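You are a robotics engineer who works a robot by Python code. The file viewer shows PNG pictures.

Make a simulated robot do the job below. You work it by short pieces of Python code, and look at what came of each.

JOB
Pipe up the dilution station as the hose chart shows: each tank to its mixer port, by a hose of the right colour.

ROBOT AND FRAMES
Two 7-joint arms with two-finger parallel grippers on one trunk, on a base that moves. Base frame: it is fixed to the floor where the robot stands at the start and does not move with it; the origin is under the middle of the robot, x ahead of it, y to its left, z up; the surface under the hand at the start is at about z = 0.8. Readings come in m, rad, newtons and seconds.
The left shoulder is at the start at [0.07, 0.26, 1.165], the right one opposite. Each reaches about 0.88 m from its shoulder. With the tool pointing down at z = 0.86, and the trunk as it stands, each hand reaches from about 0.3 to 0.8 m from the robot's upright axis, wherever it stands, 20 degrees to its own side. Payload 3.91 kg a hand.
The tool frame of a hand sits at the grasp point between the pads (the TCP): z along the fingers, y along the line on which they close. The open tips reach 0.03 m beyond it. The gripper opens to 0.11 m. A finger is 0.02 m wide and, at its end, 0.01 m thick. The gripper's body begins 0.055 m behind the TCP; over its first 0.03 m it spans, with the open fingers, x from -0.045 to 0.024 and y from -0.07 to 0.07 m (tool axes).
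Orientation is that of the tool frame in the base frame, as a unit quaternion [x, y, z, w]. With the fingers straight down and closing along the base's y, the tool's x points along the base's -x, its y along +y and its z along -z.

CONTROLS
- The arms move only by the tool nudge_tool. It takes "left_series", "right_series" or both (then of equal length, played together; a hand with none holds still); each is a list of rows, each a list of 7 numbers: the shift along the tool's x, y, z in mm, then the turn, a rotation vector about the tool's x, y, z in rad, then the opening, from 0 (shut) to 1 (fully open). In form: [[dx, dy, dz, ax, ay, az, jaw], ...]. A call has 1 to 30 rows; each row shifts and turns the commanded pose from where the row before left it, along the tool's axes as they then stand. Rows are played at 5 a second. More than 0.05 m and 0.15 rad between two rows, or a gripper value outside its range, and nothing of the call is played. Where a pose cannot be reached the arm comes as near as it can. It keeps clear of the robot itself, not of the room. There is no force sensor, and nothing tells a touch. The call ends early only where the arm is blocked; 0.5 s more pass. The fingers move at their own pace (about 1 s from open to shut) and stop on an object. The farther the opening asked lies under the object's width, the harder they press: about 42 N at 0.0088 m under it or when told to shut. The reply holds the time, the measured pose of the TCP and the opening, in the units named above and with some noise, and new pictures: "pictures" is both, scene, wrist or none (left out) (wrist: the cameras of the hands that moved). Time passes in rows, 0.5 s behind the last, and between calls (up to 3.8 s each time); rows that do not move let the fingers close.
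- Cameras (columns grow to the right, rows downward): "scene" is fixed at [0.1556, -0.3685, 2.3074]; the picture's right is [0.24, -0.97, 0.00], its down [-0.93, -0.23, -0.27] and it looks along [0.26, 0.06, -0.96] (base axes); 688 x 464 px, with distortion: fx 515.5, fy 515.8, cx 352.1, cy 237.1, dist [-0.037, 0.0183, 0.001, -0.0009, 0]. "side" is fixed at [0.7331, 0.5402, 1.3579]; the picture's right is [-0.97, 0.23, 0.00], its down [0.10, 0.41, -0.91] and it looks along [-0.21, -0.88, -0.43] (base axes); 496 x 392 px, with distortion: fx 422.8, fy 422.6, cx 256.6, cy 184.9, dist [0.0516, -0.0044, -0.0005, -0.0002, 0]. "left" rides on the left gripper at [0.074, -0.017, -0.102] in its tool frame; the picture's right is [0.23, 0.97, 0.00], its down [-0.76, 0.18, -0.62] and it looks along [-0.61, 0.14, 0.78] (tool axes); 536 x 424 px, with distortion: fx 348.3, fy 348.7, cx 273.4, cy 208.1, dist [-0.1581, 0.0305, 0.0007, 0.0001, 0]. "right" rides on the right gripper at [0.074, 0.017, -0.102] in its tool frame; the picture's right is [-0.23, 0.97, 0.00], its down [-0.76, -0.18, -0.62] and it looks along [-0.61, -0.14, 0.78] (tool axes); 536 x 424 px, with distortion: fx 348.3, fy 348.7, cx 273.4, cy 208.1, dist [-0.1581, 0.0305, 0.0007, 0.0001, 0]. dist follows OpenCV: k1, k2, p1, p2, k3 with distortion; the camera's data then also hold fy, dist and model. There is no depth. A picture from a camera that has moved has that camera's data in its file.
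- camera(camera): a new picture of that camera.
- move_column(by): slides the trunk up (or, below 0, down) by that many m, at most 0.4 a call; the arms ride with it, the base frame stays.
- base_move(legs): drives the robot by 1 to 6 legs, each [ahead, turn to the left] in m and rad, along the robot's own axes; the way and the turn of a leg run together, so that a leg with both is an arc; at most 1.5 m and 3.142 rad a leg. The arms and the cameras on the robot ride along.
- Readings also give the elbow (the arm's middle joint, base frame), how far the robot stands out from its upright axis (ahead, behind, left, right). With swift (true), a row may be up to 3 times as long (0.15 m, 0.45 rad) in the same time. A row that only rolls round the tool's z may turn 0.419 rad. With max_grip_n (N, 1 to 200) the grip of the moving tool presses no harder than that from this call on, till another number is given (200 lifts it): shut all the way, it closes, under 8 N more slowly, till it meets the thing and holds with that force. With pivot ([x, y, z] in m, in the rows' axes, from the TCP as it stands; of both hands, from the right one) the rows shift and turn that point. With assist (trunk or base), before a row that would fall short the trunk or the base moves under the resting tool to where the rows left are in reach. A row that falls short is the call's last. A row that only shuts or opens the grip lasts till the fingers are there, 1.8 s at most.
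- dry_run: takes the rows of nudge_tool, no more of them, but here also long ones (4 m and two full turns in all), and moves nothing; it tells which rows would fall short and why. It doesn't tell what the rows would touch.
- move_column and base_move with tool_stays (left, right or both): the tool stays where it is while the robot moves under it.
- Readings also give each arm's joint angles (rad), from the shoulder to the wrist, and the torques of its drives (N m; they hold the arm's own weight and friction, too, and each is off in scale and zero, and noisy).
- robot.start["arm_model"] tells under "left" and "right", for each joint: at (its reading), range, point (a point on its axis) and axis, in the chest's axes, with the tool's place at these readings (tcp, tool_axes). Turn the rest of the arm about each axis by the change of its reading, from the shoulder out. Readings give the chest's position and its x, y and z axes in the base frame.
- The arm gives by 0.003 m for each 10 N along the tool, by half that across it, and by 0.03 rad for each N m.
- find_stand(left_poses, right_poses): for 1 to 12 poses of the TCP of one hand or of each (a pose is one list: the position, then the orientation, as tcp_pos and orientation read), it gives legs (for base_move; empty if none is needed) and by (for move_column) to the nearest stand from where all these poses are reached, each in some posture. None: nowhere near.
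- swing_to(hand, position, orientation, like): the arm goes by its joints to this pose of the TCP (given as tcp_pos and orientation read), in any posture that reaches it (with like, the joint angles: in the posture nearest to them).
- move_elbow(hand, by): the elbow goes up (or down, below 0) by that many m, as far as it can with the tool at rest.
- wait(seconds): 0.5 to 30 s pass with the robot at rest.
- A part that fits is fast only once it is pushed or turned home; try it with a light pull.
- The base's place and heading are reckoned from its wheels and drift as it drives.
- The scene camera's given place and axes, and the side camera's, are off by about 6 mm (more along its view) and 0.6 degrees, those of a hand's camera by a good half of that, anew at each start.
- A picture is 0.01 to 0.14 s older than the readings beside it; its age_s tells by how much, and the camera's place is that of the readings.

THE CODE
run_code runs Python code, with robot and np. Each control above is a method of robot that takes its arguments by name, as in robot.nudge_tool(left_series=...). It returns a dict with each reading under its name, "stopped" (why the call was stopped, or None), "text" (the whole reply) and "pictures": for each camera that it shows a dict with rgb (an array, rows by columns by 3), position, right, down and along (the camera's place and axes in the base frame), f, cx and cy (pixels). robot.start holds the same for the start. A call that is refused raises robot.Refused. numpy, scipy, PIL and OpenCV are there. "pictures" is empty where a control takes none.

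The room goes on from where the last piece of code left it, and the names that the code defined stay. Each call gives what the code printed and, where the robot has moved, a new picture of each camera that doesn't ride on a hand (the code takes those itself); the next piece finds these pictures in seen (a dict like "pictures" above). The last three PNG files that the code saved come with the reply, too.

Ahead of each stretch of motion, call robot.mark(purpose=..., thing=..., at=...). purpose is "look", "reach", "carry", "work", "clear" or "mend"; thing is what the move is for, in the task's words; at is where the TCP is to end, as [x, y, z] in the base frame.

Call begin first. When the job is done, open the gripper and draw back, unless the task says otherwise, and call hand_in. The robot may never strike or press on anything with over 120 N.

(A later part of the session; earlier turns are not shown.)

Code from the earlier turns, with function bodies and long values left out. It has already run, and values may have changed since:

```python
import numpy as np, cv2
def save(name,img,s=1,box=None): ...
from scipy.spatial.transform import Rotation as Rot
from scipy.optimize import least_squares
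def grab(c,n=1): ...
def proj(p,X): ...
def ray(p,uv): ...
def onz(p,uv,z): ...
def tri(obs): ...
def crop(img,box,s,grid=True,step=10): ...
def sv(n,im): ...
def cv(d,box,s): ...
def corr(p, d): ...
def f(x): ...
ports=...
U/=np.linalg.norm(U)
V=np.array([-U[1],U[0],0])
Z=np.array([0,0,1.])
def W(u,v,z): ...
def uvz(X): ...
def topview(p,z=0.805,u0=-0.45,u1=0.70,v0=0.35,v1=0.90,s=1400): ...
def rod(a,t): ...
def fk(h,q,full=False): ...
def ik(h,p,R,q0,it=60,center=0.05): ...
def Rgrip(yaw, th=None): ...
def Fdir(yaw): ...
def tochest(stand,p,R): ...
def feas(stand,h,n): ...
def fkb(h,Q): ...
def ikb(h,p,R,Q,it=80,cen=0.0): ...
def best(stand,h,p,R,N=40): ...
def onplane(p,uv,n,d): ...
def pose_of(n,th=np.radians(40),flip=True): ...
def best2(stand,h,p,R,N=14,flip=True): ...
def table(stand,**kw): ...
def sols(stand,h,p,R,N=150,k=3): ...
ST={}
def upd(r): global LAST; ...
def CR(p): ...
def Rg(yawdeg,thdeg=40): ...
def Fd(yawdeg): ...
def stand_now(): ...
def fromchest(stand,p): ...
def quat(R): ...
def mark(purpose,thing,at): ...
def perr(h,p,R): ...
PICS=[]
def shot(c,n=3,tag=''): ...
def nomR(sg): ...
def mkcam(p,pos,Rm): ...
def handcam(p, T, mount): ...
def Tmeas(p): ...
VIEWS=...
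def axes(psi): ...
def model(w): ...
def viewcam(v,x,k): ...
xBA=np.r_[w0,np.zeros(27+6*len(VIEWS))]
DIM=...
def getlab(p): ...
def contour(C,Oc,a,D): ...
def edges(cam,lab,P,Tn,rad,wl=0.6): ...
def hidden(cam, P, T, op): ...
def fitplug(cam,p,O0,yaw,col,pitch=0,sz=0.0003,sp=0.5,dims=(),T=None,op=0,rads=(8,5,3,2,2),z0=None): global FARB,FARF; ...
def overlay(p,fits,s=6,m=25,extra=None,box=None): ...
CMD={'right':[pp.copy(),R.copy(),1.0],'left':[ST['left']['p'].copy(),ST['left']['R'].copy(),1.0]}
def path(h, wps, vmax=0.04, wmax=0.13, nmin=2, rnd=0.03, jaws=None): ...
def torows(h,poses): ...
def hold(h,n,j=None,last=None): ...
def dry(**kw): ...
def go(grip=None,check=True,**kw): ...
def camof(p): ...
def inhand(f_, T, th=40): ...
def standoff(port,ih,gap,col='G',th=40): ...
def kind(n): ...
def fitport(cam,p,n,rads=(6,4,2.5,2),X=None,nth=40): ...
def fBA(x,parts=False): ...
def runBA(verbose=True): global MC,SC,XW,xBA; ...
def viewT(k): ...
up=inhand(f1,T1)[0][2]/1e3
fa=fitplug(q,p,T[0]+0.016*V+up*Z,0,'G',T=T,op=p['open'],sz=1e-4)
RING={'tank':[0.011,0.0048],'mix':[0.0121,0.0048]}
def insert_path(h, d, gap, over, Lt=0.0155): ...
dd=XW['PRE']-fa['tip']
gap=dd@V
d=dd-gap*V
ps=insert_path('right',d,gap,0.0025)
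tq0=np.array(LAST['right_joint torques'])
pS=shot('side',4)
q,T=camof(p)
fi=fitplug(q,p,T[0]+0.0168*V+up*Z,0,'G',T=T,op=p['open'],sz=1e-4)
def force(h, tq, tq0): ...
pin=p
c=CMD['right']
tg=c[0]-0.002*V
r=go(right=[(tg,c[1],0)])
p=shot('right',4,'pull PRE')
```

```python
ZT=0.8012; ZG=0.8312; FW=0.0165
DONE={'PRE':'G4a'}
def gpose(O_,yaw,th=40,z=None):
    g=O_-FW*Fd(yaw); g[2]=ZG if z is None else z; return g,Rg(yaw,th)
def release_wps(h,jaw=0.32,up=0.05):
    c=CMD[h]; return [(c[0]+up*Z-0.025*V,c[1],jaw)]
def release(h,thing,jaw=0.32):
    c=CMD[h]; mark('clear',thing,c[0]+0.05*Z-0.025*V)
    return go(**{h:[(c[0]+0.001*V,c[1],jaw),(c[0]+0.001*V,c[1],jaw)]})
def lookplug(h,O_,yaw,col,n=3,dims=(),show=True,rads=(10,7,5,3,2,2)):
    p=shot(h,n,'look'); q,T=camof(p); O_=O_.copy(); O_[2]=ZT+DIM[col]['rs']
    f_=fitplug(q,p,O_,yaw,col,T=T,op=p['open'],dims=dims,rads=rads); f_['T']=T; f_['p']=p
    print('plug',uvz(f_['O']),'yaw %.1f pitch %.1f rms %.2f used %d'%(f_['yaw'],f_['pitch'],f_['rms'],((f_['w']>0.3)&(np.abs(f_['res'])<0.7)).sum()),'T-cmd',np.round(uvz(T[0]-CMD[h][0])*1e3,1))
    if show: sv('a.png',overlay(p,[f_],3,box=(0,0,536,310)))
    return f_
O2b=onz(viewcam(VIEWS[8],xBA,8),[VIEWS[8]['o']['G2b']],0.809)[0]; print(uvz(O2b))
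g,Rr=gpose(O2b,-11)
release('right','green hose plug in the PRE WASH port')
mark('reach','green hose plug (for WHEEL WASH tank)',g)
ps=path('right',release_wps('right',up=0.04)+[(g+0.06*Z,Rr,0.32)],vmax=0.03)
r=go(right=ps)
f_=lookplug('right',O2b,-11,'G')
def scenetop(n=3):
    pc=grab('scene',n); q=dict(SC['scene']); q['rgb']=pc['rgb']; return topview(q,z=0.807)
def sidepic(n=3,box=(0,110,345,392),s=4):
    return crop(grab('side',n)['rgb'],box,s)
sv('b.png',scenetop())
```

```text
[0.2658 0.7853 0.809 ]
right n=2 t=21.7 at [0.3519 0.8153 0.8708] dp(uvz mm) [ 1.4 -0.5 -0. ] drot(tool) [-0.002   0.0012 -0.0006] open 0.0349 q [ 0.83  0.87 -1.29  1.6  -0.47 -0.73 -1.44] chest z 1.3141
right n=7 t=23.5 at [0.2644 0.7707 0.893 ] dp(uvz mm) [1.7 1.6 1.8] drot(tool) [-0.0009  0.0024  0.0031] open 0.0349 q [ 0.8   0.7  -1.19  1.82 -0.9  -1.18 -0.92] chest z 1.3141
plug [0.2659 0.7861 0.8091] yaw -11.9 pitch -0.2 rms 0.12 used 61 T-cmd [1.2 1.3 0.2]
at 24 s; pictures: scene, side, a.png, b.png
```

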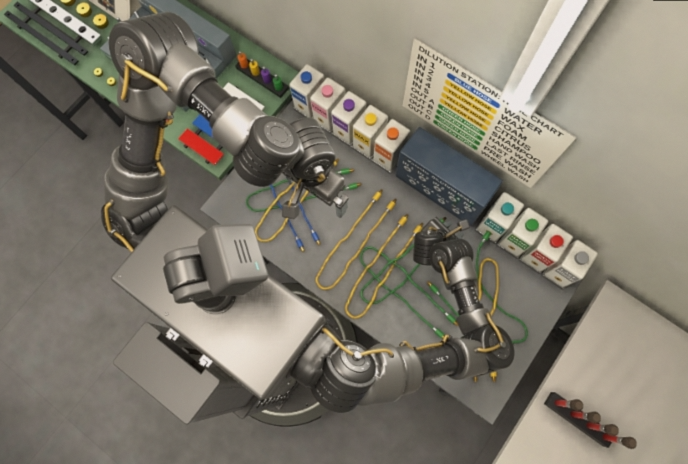

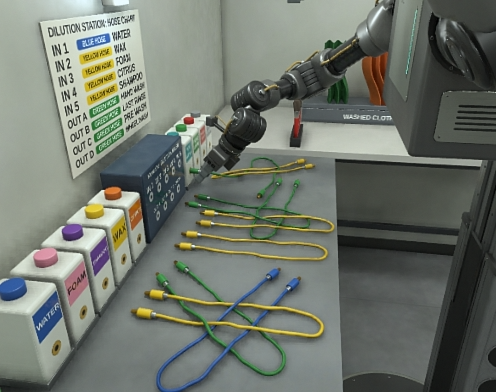

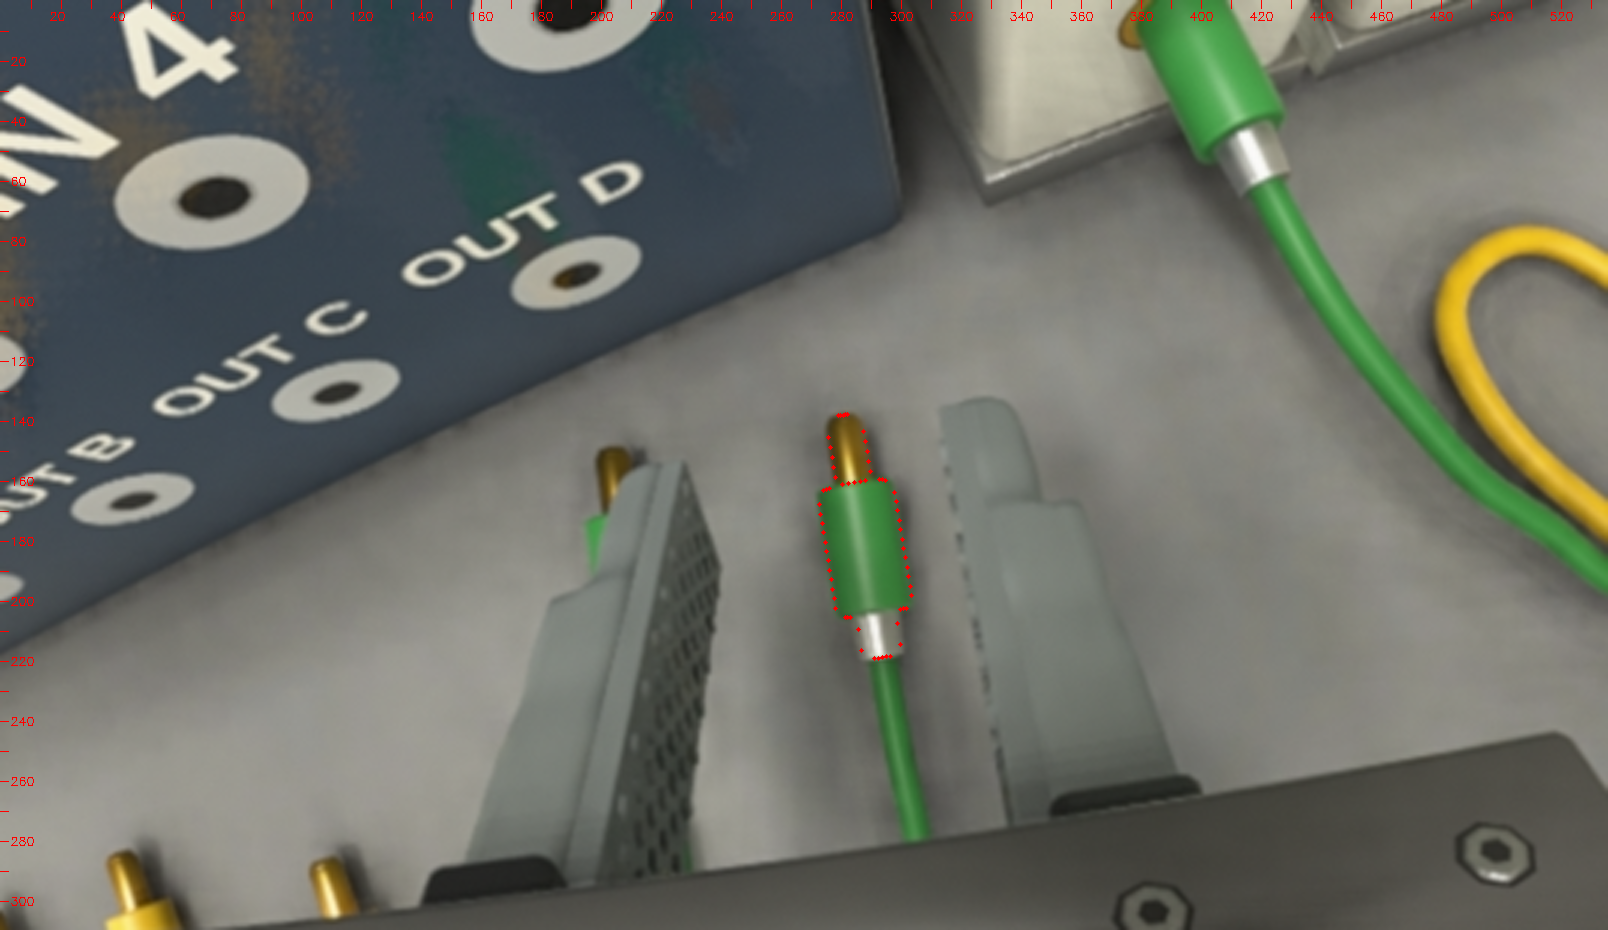

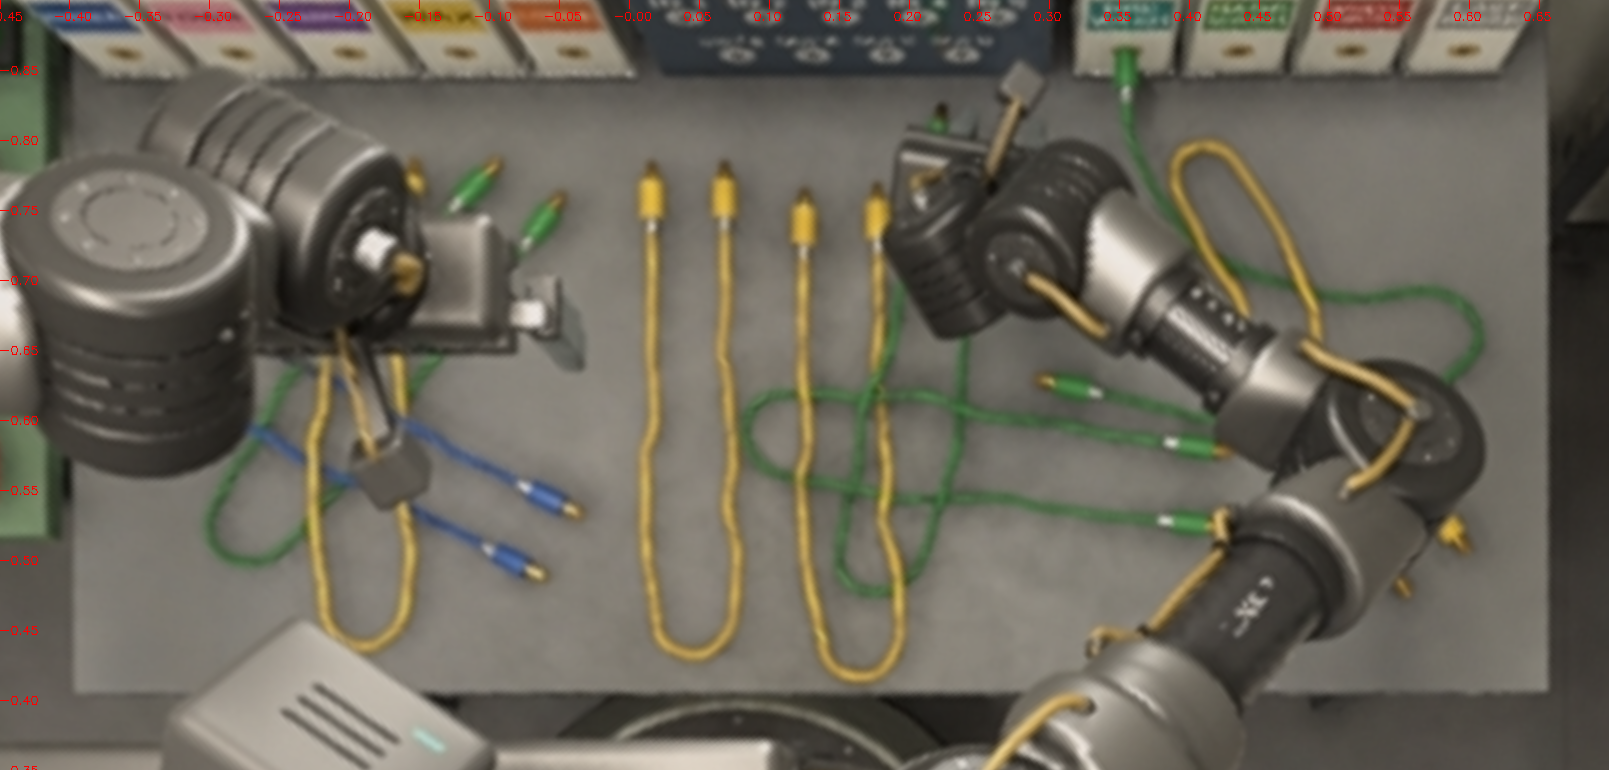

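```python
HOLD={}
def descend(h,f_,thing,th=40,jaw=0.32,pre=None,dz=0):
    g,Rr=gpose(f_['O'],f_['yaw'],th); d=f_['T'][0]-CMD[h][0]; g[:2]-=d[:2]; g[2]+=dz-ZOFF.get(h,0)
    mark('reach',thing,g)
    go(**{h:path(h,(pre or [])+[(g,Rr,jaw)],vmax=0.02)})
    p=shot(h,3,'straddle'); q,T=camof(p); col=f_['col']
    f2=fitplug(q,p,T[0]+FW*Fd(f_['yaw'])+(ZT+DIM[col]['rs']-T[0][2])*Z,f_['yaw'],col,T=T,op=p['open'],sz=0.01); f2['p']=p; f2['T']=T
    ih=inhand(f2,T,th); print('straddle: size-based',np.round(ih[0],1),np.round(ih[1:],1),'rms %.2f'%f2['rms'],'| table-based up %.1f'%((ZT+DIM[col]['rs']-T[0][2])*1e3))
    HOLD[h]=dict(col=col,th=th,up=0.5*(ih[0][2]/1e3+ZT+DIM[col]['rs']-0.5*(T[0][2]+ZG+dz)),ih=ih[0]/1e3)
    return f2
ZOFF={}
def fitheld(h,p,q,T,sz=1e-4):
    H=HOLD[h]; G=T[1]@Rg(0,H['th']).T; O0=T[0]+G@(H['ih'][0]*V+H['up']*Z); a=G@V
    return fitplug(q,p,O0,np.degrees(np.arctan2(-a@U,a@V)),H['col'],pitch=np.degrees(np.arcsin(a[2])),T=T,op=p['open'],sz=sz,sp=0.3,rads=(6,4,2.5,2,2))
def shut(h):
    go(**{h:hold(h,1,0.0)},grip=40)
    p=shot(h,3,'shut'); q,T=camof(p); f2=fitheld(h,p,q,T); ih=inhand(f2,T,HOLD[h]['th']); HOLD[h]['ih']=np.array([ih[0][0]/1e3,0,HOLD[h]['up']]); HOLD[h]['p0']=p
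    print('held',np.round(ih[0],1),np.round(ih[1:],1),'rms %.2f'%f2['rms']); f2['p']=p
    return f2
def sopose(h,port,gap=0.022):
    H=HOLD[h]; return standoff(port,H['ih'],gap,H['col']),Rg(0,H['th'])
def measure(h,port,show=True,n=4,use=None):
    p=shot(h,n,'standoff '+port); q,T0=camof(p); T=T0; Uu,Vv=axes(xBA[0])
    for it in range(2):
        pf=[g for g in (fitport(q,p,n_) for n_ in (use or ports) if n_ not in DONE) if g and g['good']>0.55 and g['score']>15]
        def cam_(x): 
            T=(T0[0]+x[:3]*1e-3,T0[1]@Rot.from_rotvec(x[3:]*1e-3).as_matrix()); return handcam(p,T,MC[h]),T
        def ff(x):
            q,_=cam_(x)
            return np.concatenate([g['w']*((proj(q,XW[g['n']]+RING[kind(g['n'])][0]*g['dirs'])-g['e'])*g['nn']).sum(1)/0.9 for g in pf]+[x/np.array([1.5,1.5,1,2,2,2])])
        s=least_squares(ff,np.zeros(6),loss='soft_l1'); q,T=cam_(s.x)
    g=[g for g in pf if g['n']==port][0]; g=fitport(q,p,port)
    fa=fitheld(h,p,q,T); fr=fitheld(h,p,q,T,sz=0.01)
    Xp=XW[port]+g['d'][0]*1e-3*Uu; dd=Xp-fa['tip']; gap=dd@Vv; d=dd-gap*Vv
    print('pose corr',np.round(uvz(s.x[:3]),1),np.round(s.x[3:],1),[(g_['n'],np.round(g_['d'],2).tolist(),round(g_['good'],2)) for g_ in pf])
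    ih=inhand(fa,T,HOLD[h]['th']); print('held',np.round(ih[0],1),np.round(ih[1:],1),'rms %.2f'%fa['rms'],'size-based up %.1f'%inhand(fr,T,HOLD[h]['th'])[0][2],'yaw %.1f'%fa['yaw'])
    print('OFFSET du %.1f dz %.1f gap %.1f'%(d@U*1e3,d[2]*1e3,gap*1e3),'T-cmd',np.round(uvz(T[0]-CMD[h][0])*1e3,1))
    if show: sv('a.png',overlay(p,pf+[fa],3,box=(0,0,536,310)))
    return dict(h=h,port=port,d=d,gap=gap,p=p,q=q,T=T,fa=fa,pf=pf)
thing='green hose plug (for WHEEL WASH tank)'
f2=descend('right',f_,thing)
assert abs(HOLD['right']['ih'][1])<0.004 and abs(HOLD['right']['ih'][0]-FW)<0.003
f3=shut('right')
tg,Rr=sopose('right','WHEEL'); c=CMD['right']
mark('carry','green hose plug to the WHEEL WASH tank port',tg)
ps=path('right',[(c[0]+0.08*Z+0.015*U,c[1],0),(tg+0.045*Z-0.03*U-0.008*V,Rr,0),(tg,Rr,0)],vmax=0.033)
go(right=ps)
m=measure('right','WHEEL')
sv('b.png',scenetop())
```

```text
right n=5 t=25.0 at [0.2631 0.7699 0.8304] dp(uvz mm) [ 1.8  1.3 -0.8] drot(tool) [ 0.0012  0.0048 -0.0042] open 0.0349 q [ 0.82  0.69 -1.45  1.69 -0.44 -1.11 -1.14] chest z 1.3141
straddle: size-based [ 16.6   0.4 -21.4] [-0.1 -0.1] rms 0.13 | table-based up -20.8
right n=1 t=25.8 at [0.2632 0.7701 0.8301] dp(uvz mm) [ 1.9  1.5 -1.1] drot(tool) [ 0.0027  0.0018 -0.0043] open 0.0144 q [ 0.82  0.69 -1.45  1.69 -0.44 -1.11 -1.14] chest z 1.3141
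held [ 16.5   0.1 -21.4] [-0.4  0. ] rms 0.21
right n=12 t=28.7 at [0.5073 0.7812 0.872 ] dp(uvz mm) [-0.1  0.8  0.6] drot(tool) [ 0.0003 -0.0034  0.0024] open 0.0144 q [ 0.7   1.12 -1.18  1.5  -0.38 -0.38 -1.59] chest z 1.3141
pose corr [ 0.3 -0.8 -0.6] [0.5 0.5 0. ] [('HAND', [0.03, -0.01, 11.01], np.float64(1.0)), ('WHEEL', [-0.04, 0.02, 11.02], np.float64(1.0)), ('LAST', [0.02, -0.01, 11.03], np.float64(1.0))]
held [ 16.5   0.1 -21.4] [-0.6  0.2] rms 0.10 size-based up -21.0 yaw -0.7
OFFSET du -1.7 dz 1.2 gap 21.4 T-cmd [ 1.5  0.6 -1.3]
at 29 s; pictures: scene, side, a.png, b.png
```

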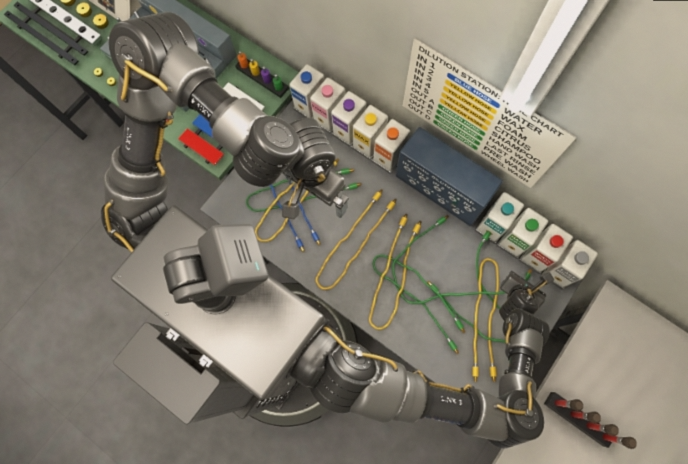

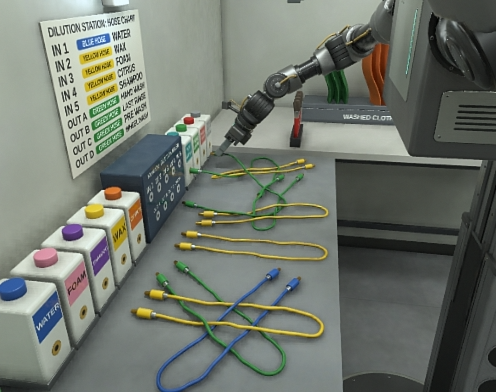

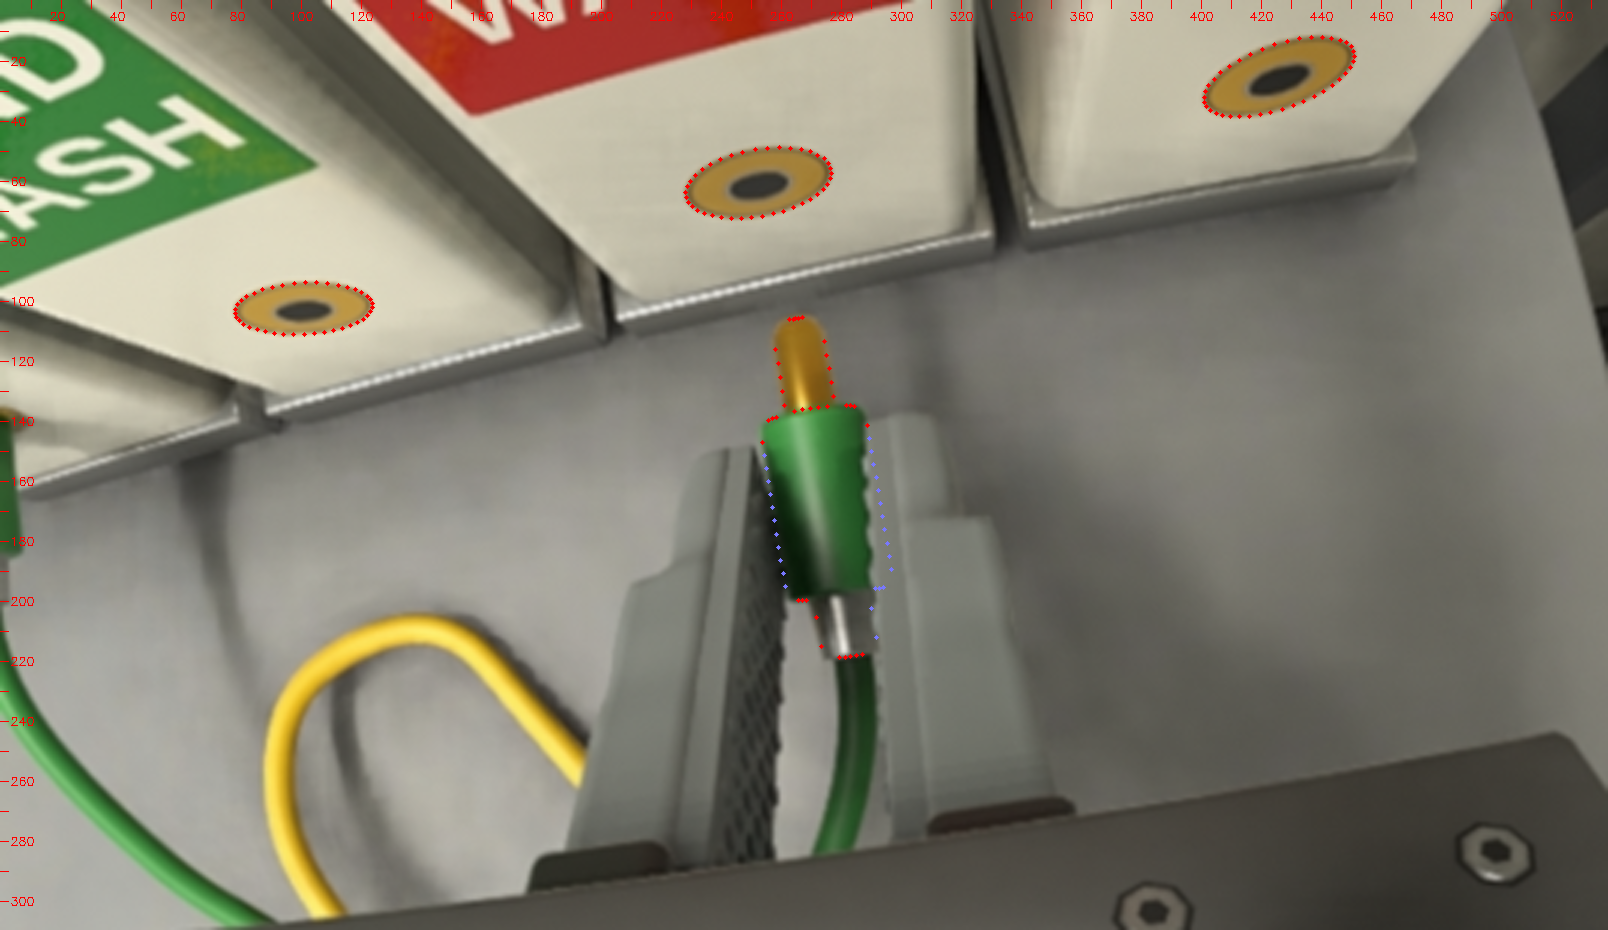

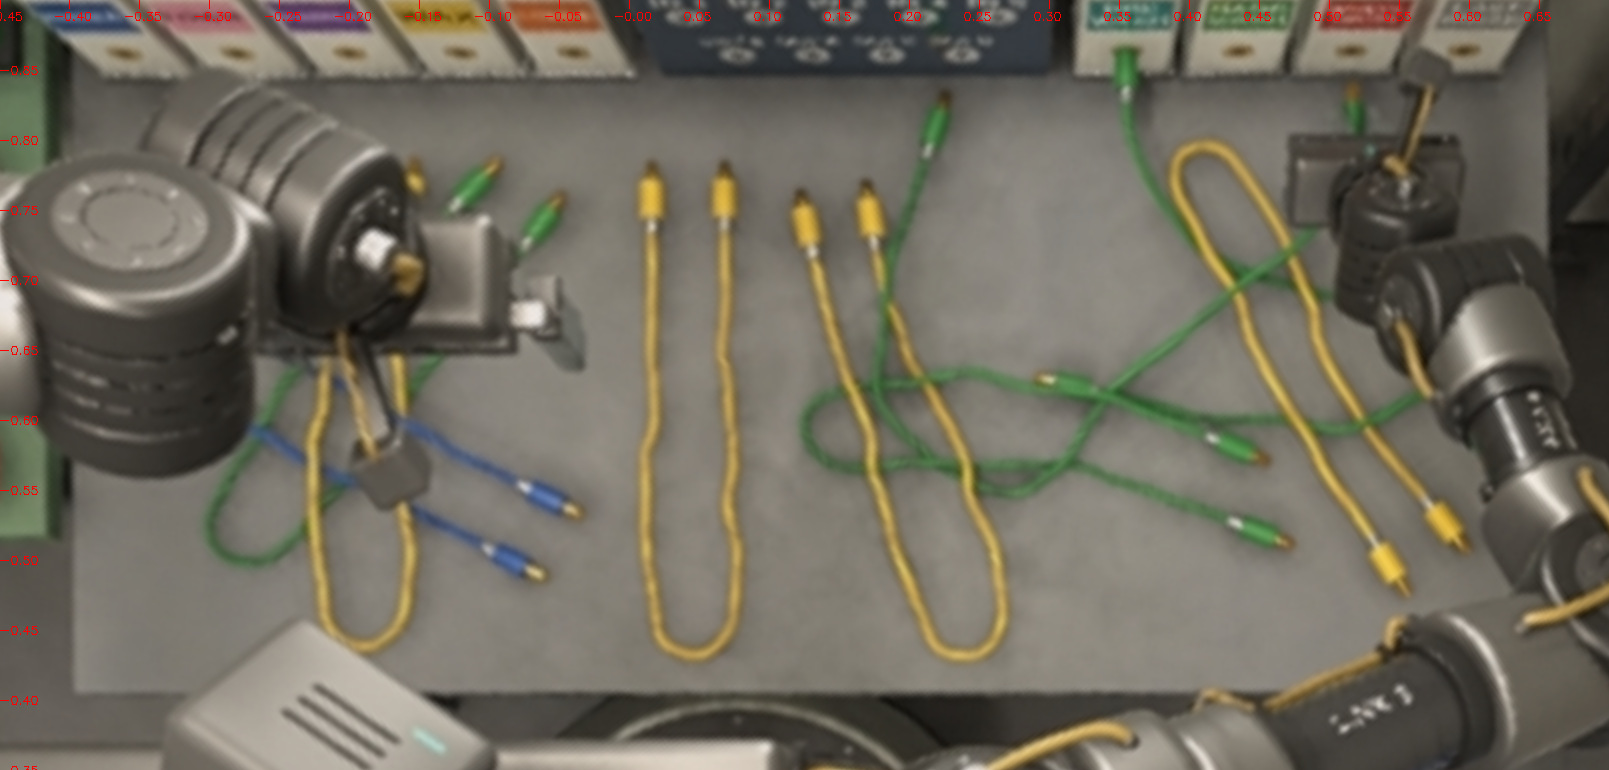

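```python
def press(m,thing,over=0.0035):
    h=m['h']; tq0=np.array(LAST[h+'_joint torques']); ps=insert_path(h,m['d'],m['gap'],over)
    mark('work','press '+thing,ps[-1][0]); r=go(**{h:ps}); print('push force',force(h,r[h+'_joint torques'],tq0))
    m['tq1']=r[h+'_joint torques']; m['pin']=shot(h,3,'in '+m['port']); m['over']=over
    short=(CMD[h][0]-ST[h]['p'])@V; print('short of the aim by %.1f mm'%(short*1e3)); m['short']=short
    return crop(m['pin']['rgb'],(215,95,335,235),6)
def pull(m,thing,by=0.003):
    h=m['h']; c=CMD[h]; tg=c[0]-(m['over']+by)*V; mark('work','light pull on '+thing,tg); p0=ST[h]['p'].copy()
    r=go(**{h:[(c[0]-m['over']*V,c[1],0),(tg,c[1],0)]}); print('force change',force(h,r[h+'_joint torques'],m['tq1']),'tcp moved',np.round(uvz(ST[h]['p']-p0)*1e3,1))
    m['ppull']=shot(h,3,'pull '+m['port'])
    return crop(m['ppull']['rgb'],(215,95,335,235),6)
thing='the green hose plug in the WHEEL WASH tank port'
a=press(m,thing); b=pull(m,thing); sv('a.png',np.hstack([a,b]))
```

```text
right n=8 t=30.9 at [0.5069 0.8178 0.8728] dp(uvz mm) [ 1.3 -3.1  0.2] drot(tool) [ 0.     -0.0059  0.0019] open 0.0144 q [ 0.78  1.04 -1.18  1.36 -0.45 -0.35 -1.62] chest z 1.3144
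push force [-0.9 10.4 -4.6]
short of the aim by 3.1 mm
right n=2 t=31.6 at [0.5068 0.8176 0.8725] dp(uvz mm) [ 1.2  3.3 -0.1] drot(tool) [-0.0031  0.0034  0.0036] open 0.0144 q [ 0.77  1.04 -1.18  1.38 -0.43 -0.36 -1.62] chest z 1.3141
force change [ -1.8 -12.3   3.1] tcp moved [-0.1 -0.1 -0.3]
at 32 s; pictures: scene, side, a.png
```

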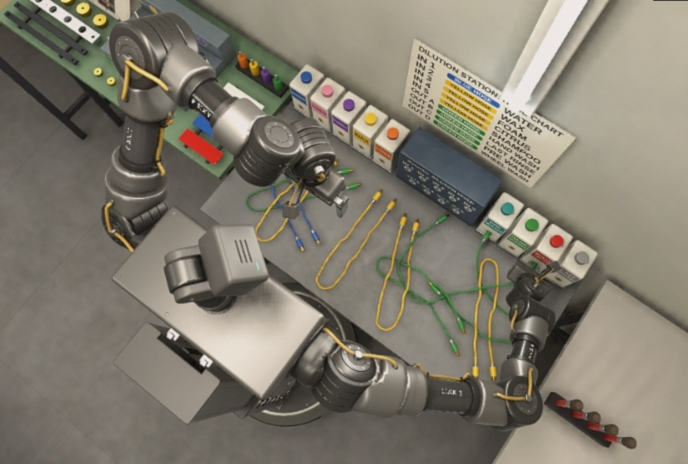

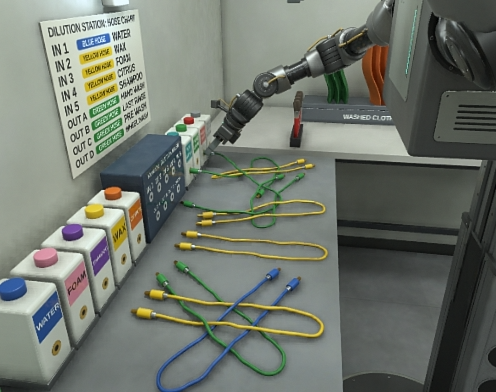

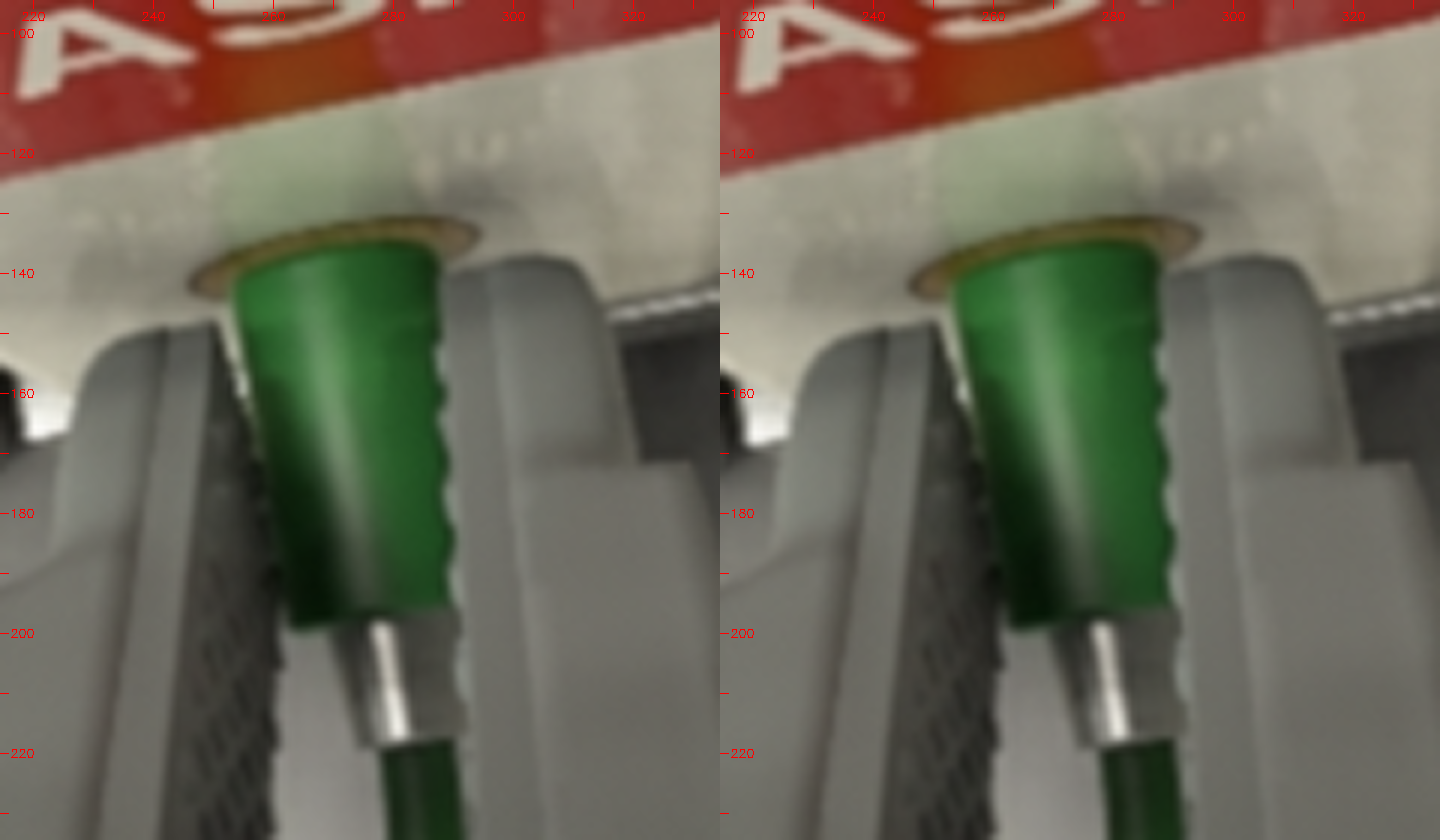

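```python
c=CMD['right']; tg=c[0]+(0.003+0.0075)*V
mark('work','press the green hose plug home in the WHEEL WASH tank port',tg)
p0=ST['right']['p'].copy()
r=go(right=[(c[0]+0.006*V,c[1],0),(tg,c[1],0)]); print(force('right',r['right_joint torques'],m['tq1']),np.round(uvz(ST['right']['p']-p0)*1e3,1))
p=shot('right',3,'firm WHEEL')
sv('a.png',np.hstack([crop(m['pin']['rgb'],(235,115,305,165),11),crop(p['rgb'],(235,115,305,165),11)]))
```

```text
right n=2 t=32.5 at [0.5069 0.8179 0.8734] dp(uvz mm) [ 1.3 -6.9  0.8] drot(tool) [-0.0024 -0.0099  0.0006] open 0.0144 q [ 0.78  1.03 -1.18  1.35 -0.46 -0.35 -1.62] chest z 1.3138
[0.8 3.3 1.2] [0.1 0.3 0.9]
at 33 s; pictures: scene, side, a.png
```

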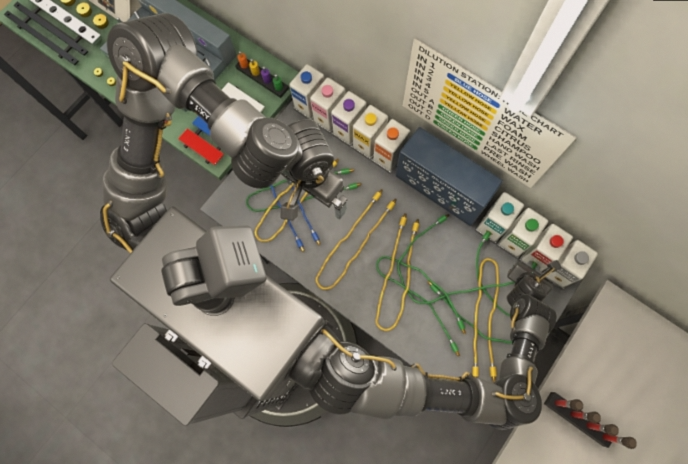

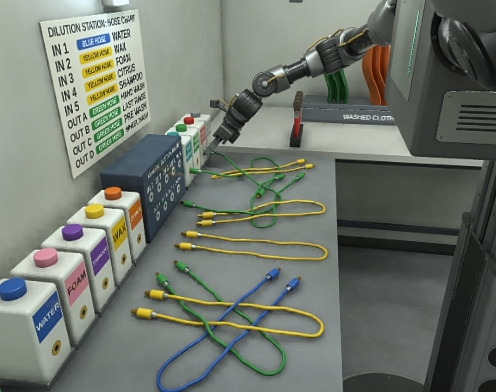

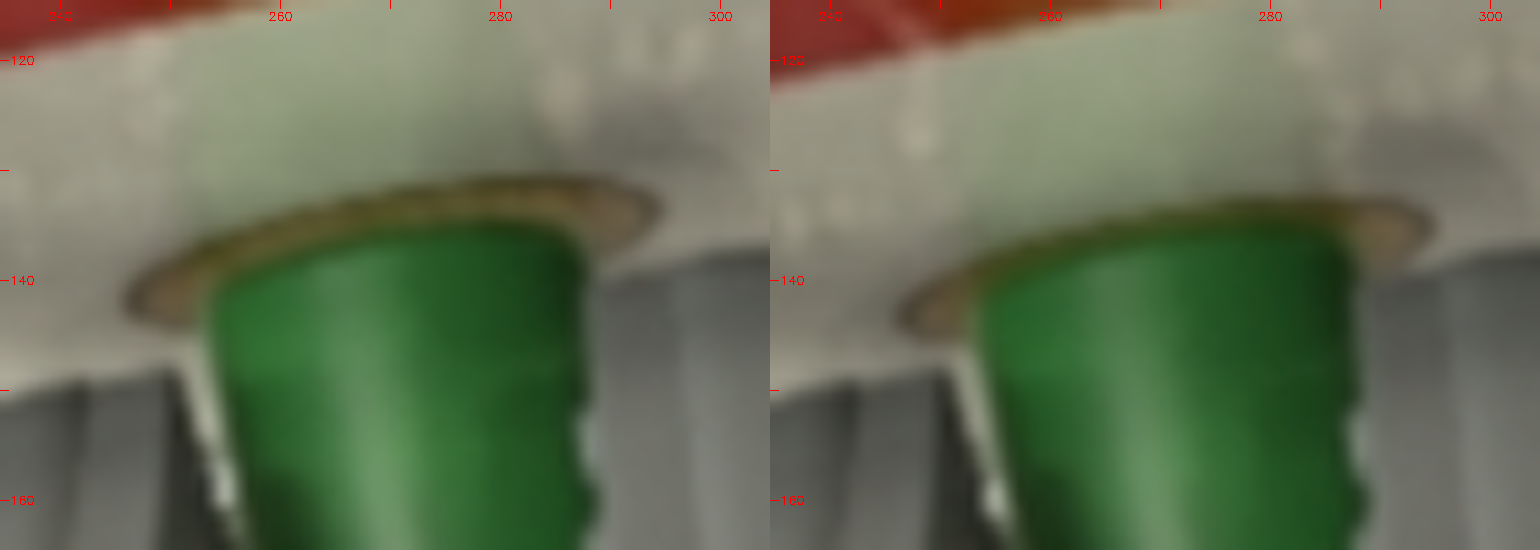

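```python
pfirm=p; m['over']=0.007; m['tq1']=r['right_joint torques']
b=pull(m,thing)
sv('c.png',np.hstack([crop(x_['rgb'],(235,115,305,165),7) for x_ in [PICS[7],pfirm,m['ppull']]])); print(PICS[7]['tag'])
DONE['WHEEL']='G2b'
def scenecam(n=3):
    pc=grab('scene',n); q=dict(SC['scene']); q['rgb']=pc['rgb']; q.pop('lab',None); return q
qs=scenecam(); sv('b.png',topview(qs,z=0.808))
fS=fitplug(qs,qs,W(0.222,0.81,0.809),-16,'G',rads=(3,2,2)); print(uvz(fS['O']),fS['yaw'])
```

```text
right n=2 t=33.5 at [0.5067 0.8176 0.8729] dp(uvz mm) [1.1 2.8 0.3] drot(tool) [-0.0038  0.0033  0.0055] open 0.0144 q [ 0.77  1.04 -1.17  1.38 -0.44 -0.36 -1.62] chest z 1.3126
force change [ -3.7 -18.3   4.8] tcp moved [-0.2 -0.3 -0.5]
in PRE
[0.2169 0.8126 0.809 ] -19.983191111691966
at 33 s; pictures: scene, side, c.png, b.png
```

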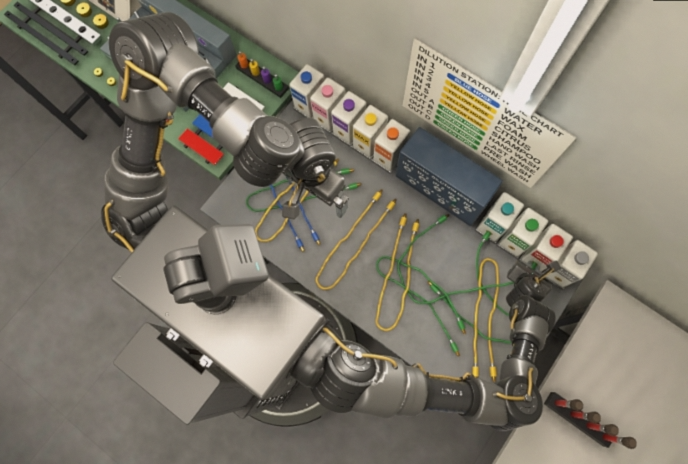

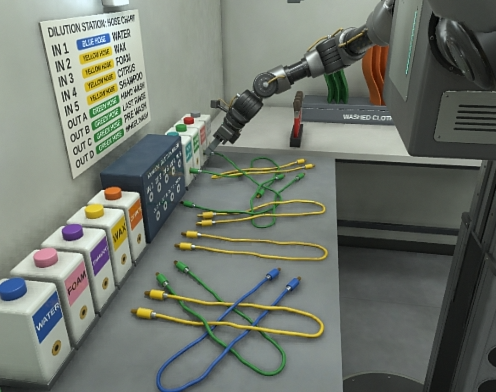

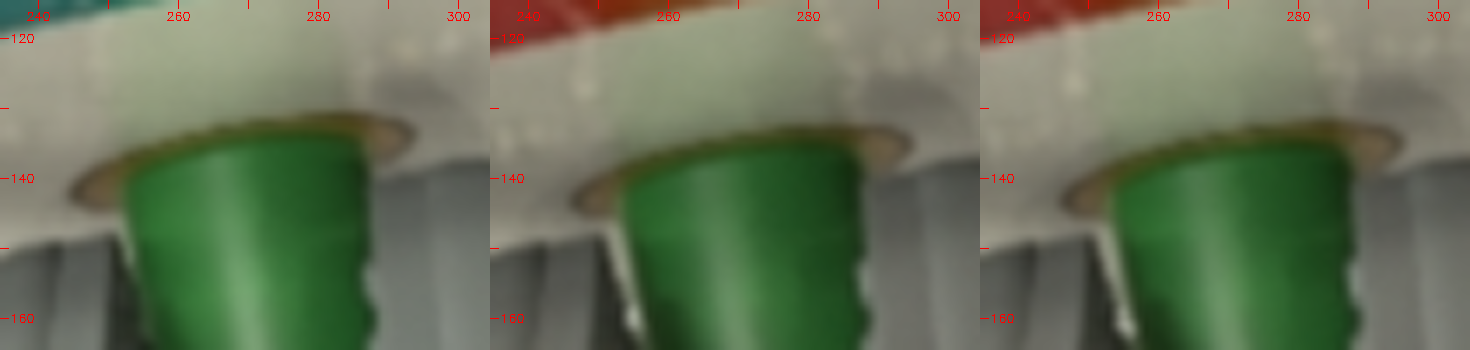

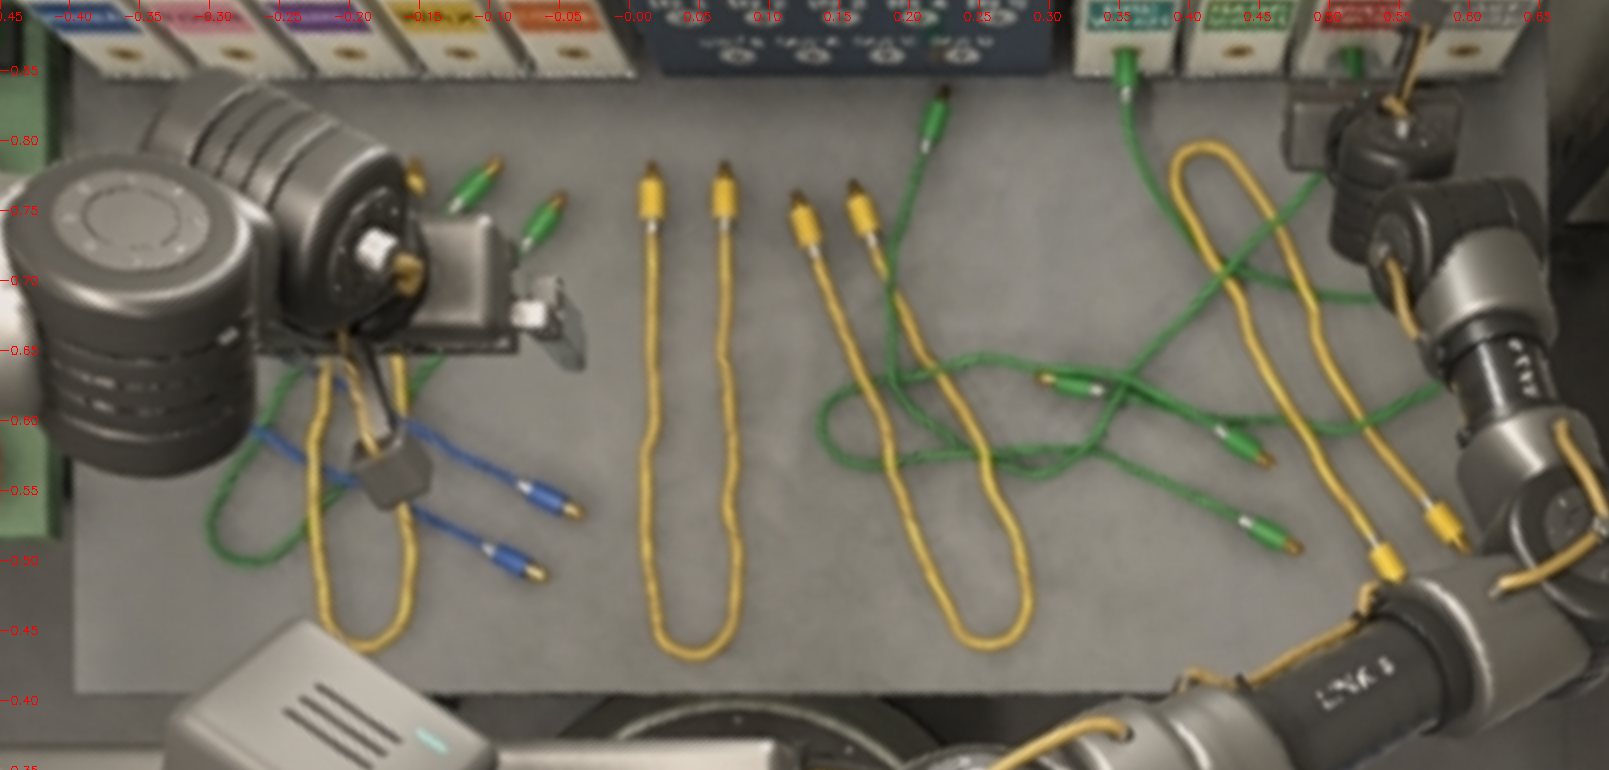

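```python
g,Rr=gpose(fS['O'],fS['yaw'])
release('right','green hose plug in the WHEEL WASH port')
thing='green hose plug (for mixer port OUT D)'
mark('reach',thing,g)
ps=path('right',release_wps('right',up=0.05)+[(g+0.075*Z+0.05*U-0.005*V,Rr,0.32),(g+0.06*Z,Rr,0.32)],vmax=0.04)
r=go(right=ps)
f_=lookplug('right',fS['O'],fS['yaw'],'G')
```

```text
right n=2 t=34.0 at [0.5057 0.8159 0.8724] dp(uvz mm) [ 0.1  0.1 -0.2] drot(tool) [ 0.0048  0.0064 -0.0043] open 0.0357 q [ 0.77  1.04 -1.18  1.38 -0.43 -0.35 -1.63] chest z 1.3126
right n=11 t=36.6 at [0.2104 0.7978 0.8911] dp(uvz mm) [-0.8  0.7 -0.1] drot(tool) [ 0.0029 -0.0014 -0.0023] open 0.0357 q [ 0.81  0.45 -1.06  1.61 -1.2  -1.32 -0.65] chest z 1.3146
plug [0.216  0.8128 0.8098] yaw -19.4 pitch -1.0 rms 0.13 used 62 T-cmd [-0.2  0.6 -0.8]
at 37 s; pictures: scene, side, a.png
```

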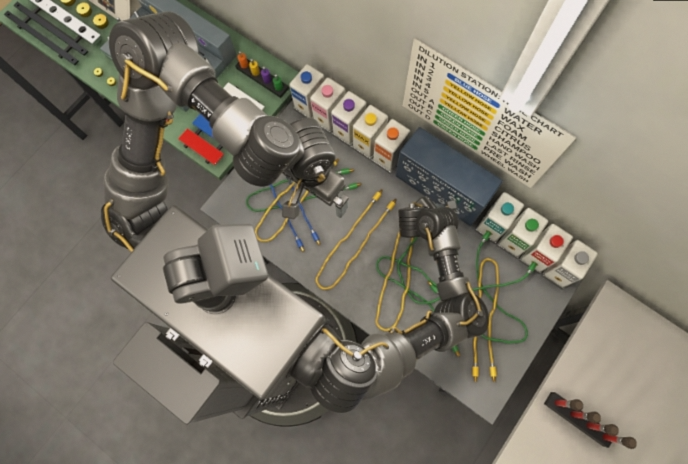

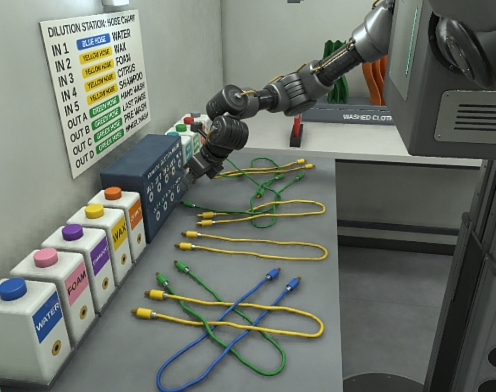

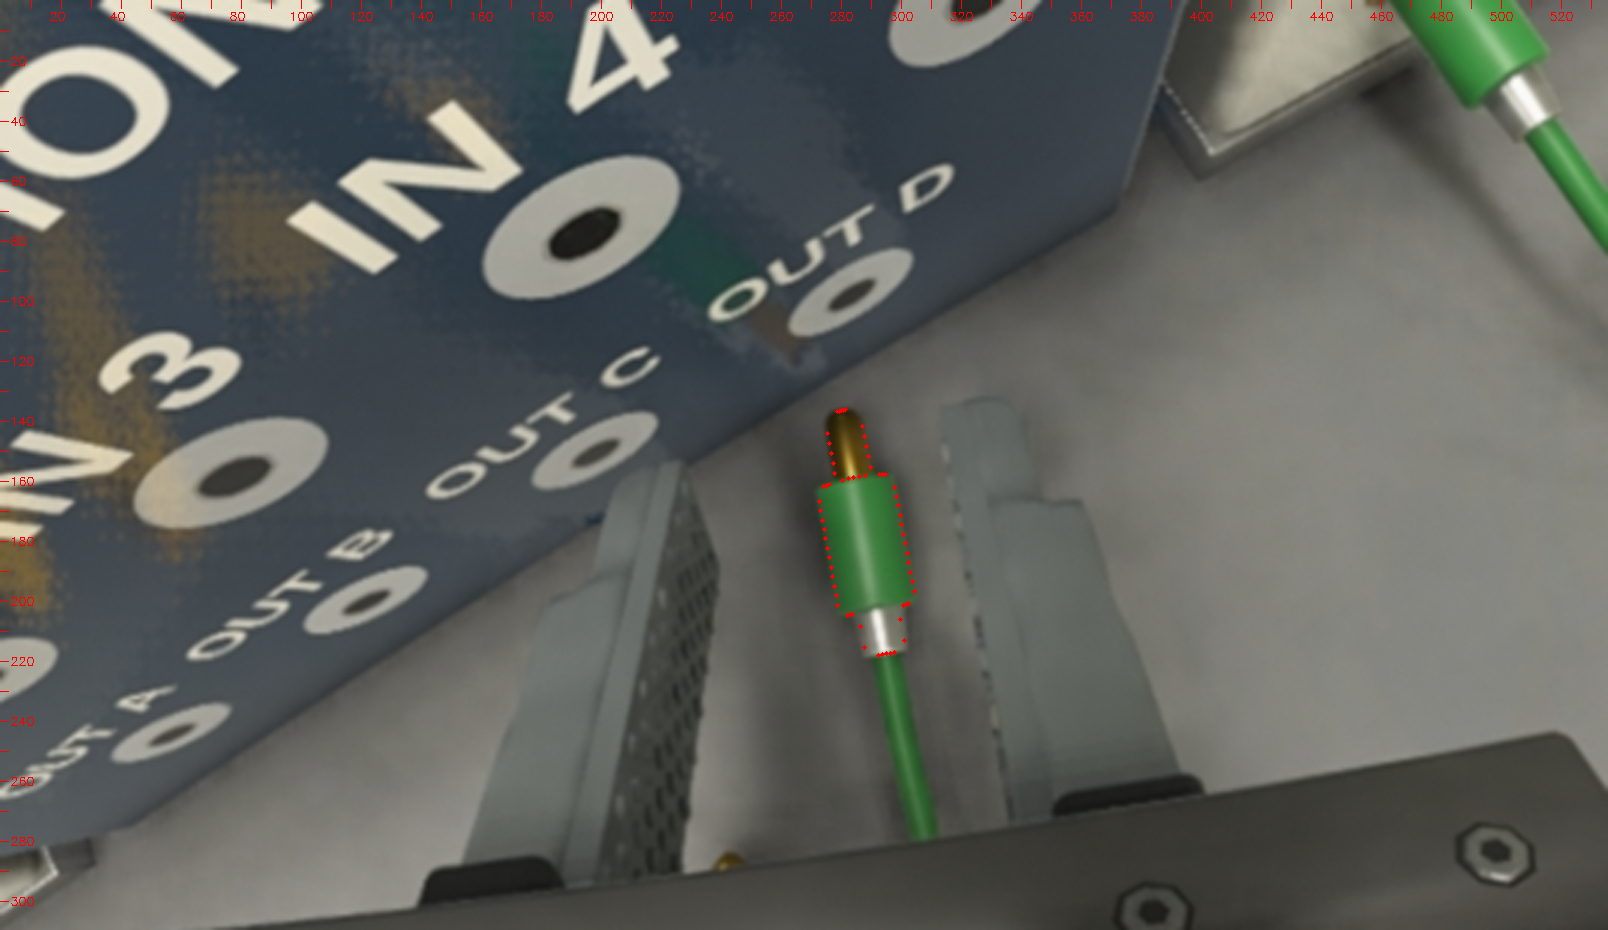

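```python
def addview(p,skip=()):
    q,T=camof(p); pf=[g for g in (fitport(q,p,n_) for n_ in ports if n_ not in DONE and n_ not in skip) if g and g['good']>0.75 and g['score']>15]
    print('added',[(g['n'],np.round(g['d'],1).tolist()) for g in pf])
    VIEWS.append(dict(p=p,st=1,s=0.3,o={g['n']:g['c'] for g in pf}))
addview(f_['p']); addview(m['p'])
runBA()
q,T=camof(f_['p'])
ff_=fitplug(q,f_['p'],f_['O'],f_['yaw'],'G',T=T,op=0.0357,sz=0.01,sp=20); print('free',uvz(ff_['O']),ff_['pitch'],ff_['rms'])
f2=descend('right',f_,thing)
q,T=camof(f2['p']); ff_=fitplug(q,f2['p'],f2['O'],f2['yaw'],'G',T=T,op=0.0357,sz=0.01,sp=20); print('free',inhand(ff_,T),ff_['rms'])
sv('a.png',overlay(f2['p'],[ff_],6,m=40)); sv('b.png',sidepic(4,(160,160,260,230),12))
```

```text
added [('IN3', [-0.4, 0.5, 12.0]), ('IN4', [-0.8, 0.4, 12.1]), ('OUTA', [0.9, 1.1, 12.0]), ('OUTB', [-0.1, 0.9, 12.1]), ('OUTC', [-0.5, 0.8, 12.1]), ('OUTD', [-0.9, 0.6, 12.1])]
added [('HAND', [0.8, 2.1, 10.9]), ('LAST', [-0.9, 2.1, 10.9])]
it 2 world [ 0.0022  0.8465 -0.0003  0.8498  0.9098  0.8447] table 0.8016102169530424 sd [0.0017 0.0008 0.0003 0.0012 0.0012 0.0012] 0.0012344069531264874
u [-0.3413 -0.264  -0.1858 -0.1083 -0.0302  0.0569  0.1092  0.1609  0.2132  0.2652  0.083   0.1351  0.1872  0.2393  0.3532  0.4311  0.5092  0.5872]
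[-0.0021 -0.0022  0.0033 -0.0017 -0.0001  0.0054] [ 0.0031  0.0004  0.0002  0.001   0.0011 -0.0042] 
sd [0.0005 0.0004 0.0011 0.002  0.0018 0.0016 0.0005 0.0003 0.0011 0.0017 0.0015 0.0015]
base [-0.0023  0.001   0.0046] finger [-0.0009 -0.0004  0.0011]
rms [0.24, 0.32, 0.16, 0.21, 0.23, 0.17, 0.14, 0.06, 0.27, 0.05, 0.01, 0.38, 0.5]
pose corr [[ 0.1  0.1  0.5 -0.4 -1.5 -0.7]
 [-0.3  0.   0.1  0.1  0.4 -0. ]
 [ 0.1  0.8 -0.8 -1.7  0.4 -0.5]
 [ 0.2 -0.  -0.2  0.5  0.2 -1.3]
 [ 0.2  0.2  0.3 -0.1 -0.   0.3]
 [ 0.7 -0.5 -0.  -0.8  1.   1.6]
 [-0.4 -0.5  0.3  0.9 -0.  -0.3]
 [-0.5  0.1 -0.4 -0.1 -0.2  0. ]]
free [0.216  0.8128 0.8102] -1.4415768650473497 0.1141236495462701
right n=5 t=38.1 at [0.2116 0.7979 0.8329] dp(uvz mm) [0.9 1.3 1.7] drot(tool) [ 0.0002 -0.002   0.0004] open 0.0357 q [ 0.89  0.48 -1.42  1.51 -0.74 -1.19 -0.8 ] chest z 1.3146
straddle: size-based [ 15.8  -0.2 -22. ] [-0.   0.2] rms 0.11 | table-based up -23.3
free (array([ 15.8066,  -0.2081, -22.0142]), np.float64(-0.011115539794079332), np.float64(0.2176584317073139)) 0.11025481604641905
at 38 s; pictures: scene, side, a.png, b.png
```

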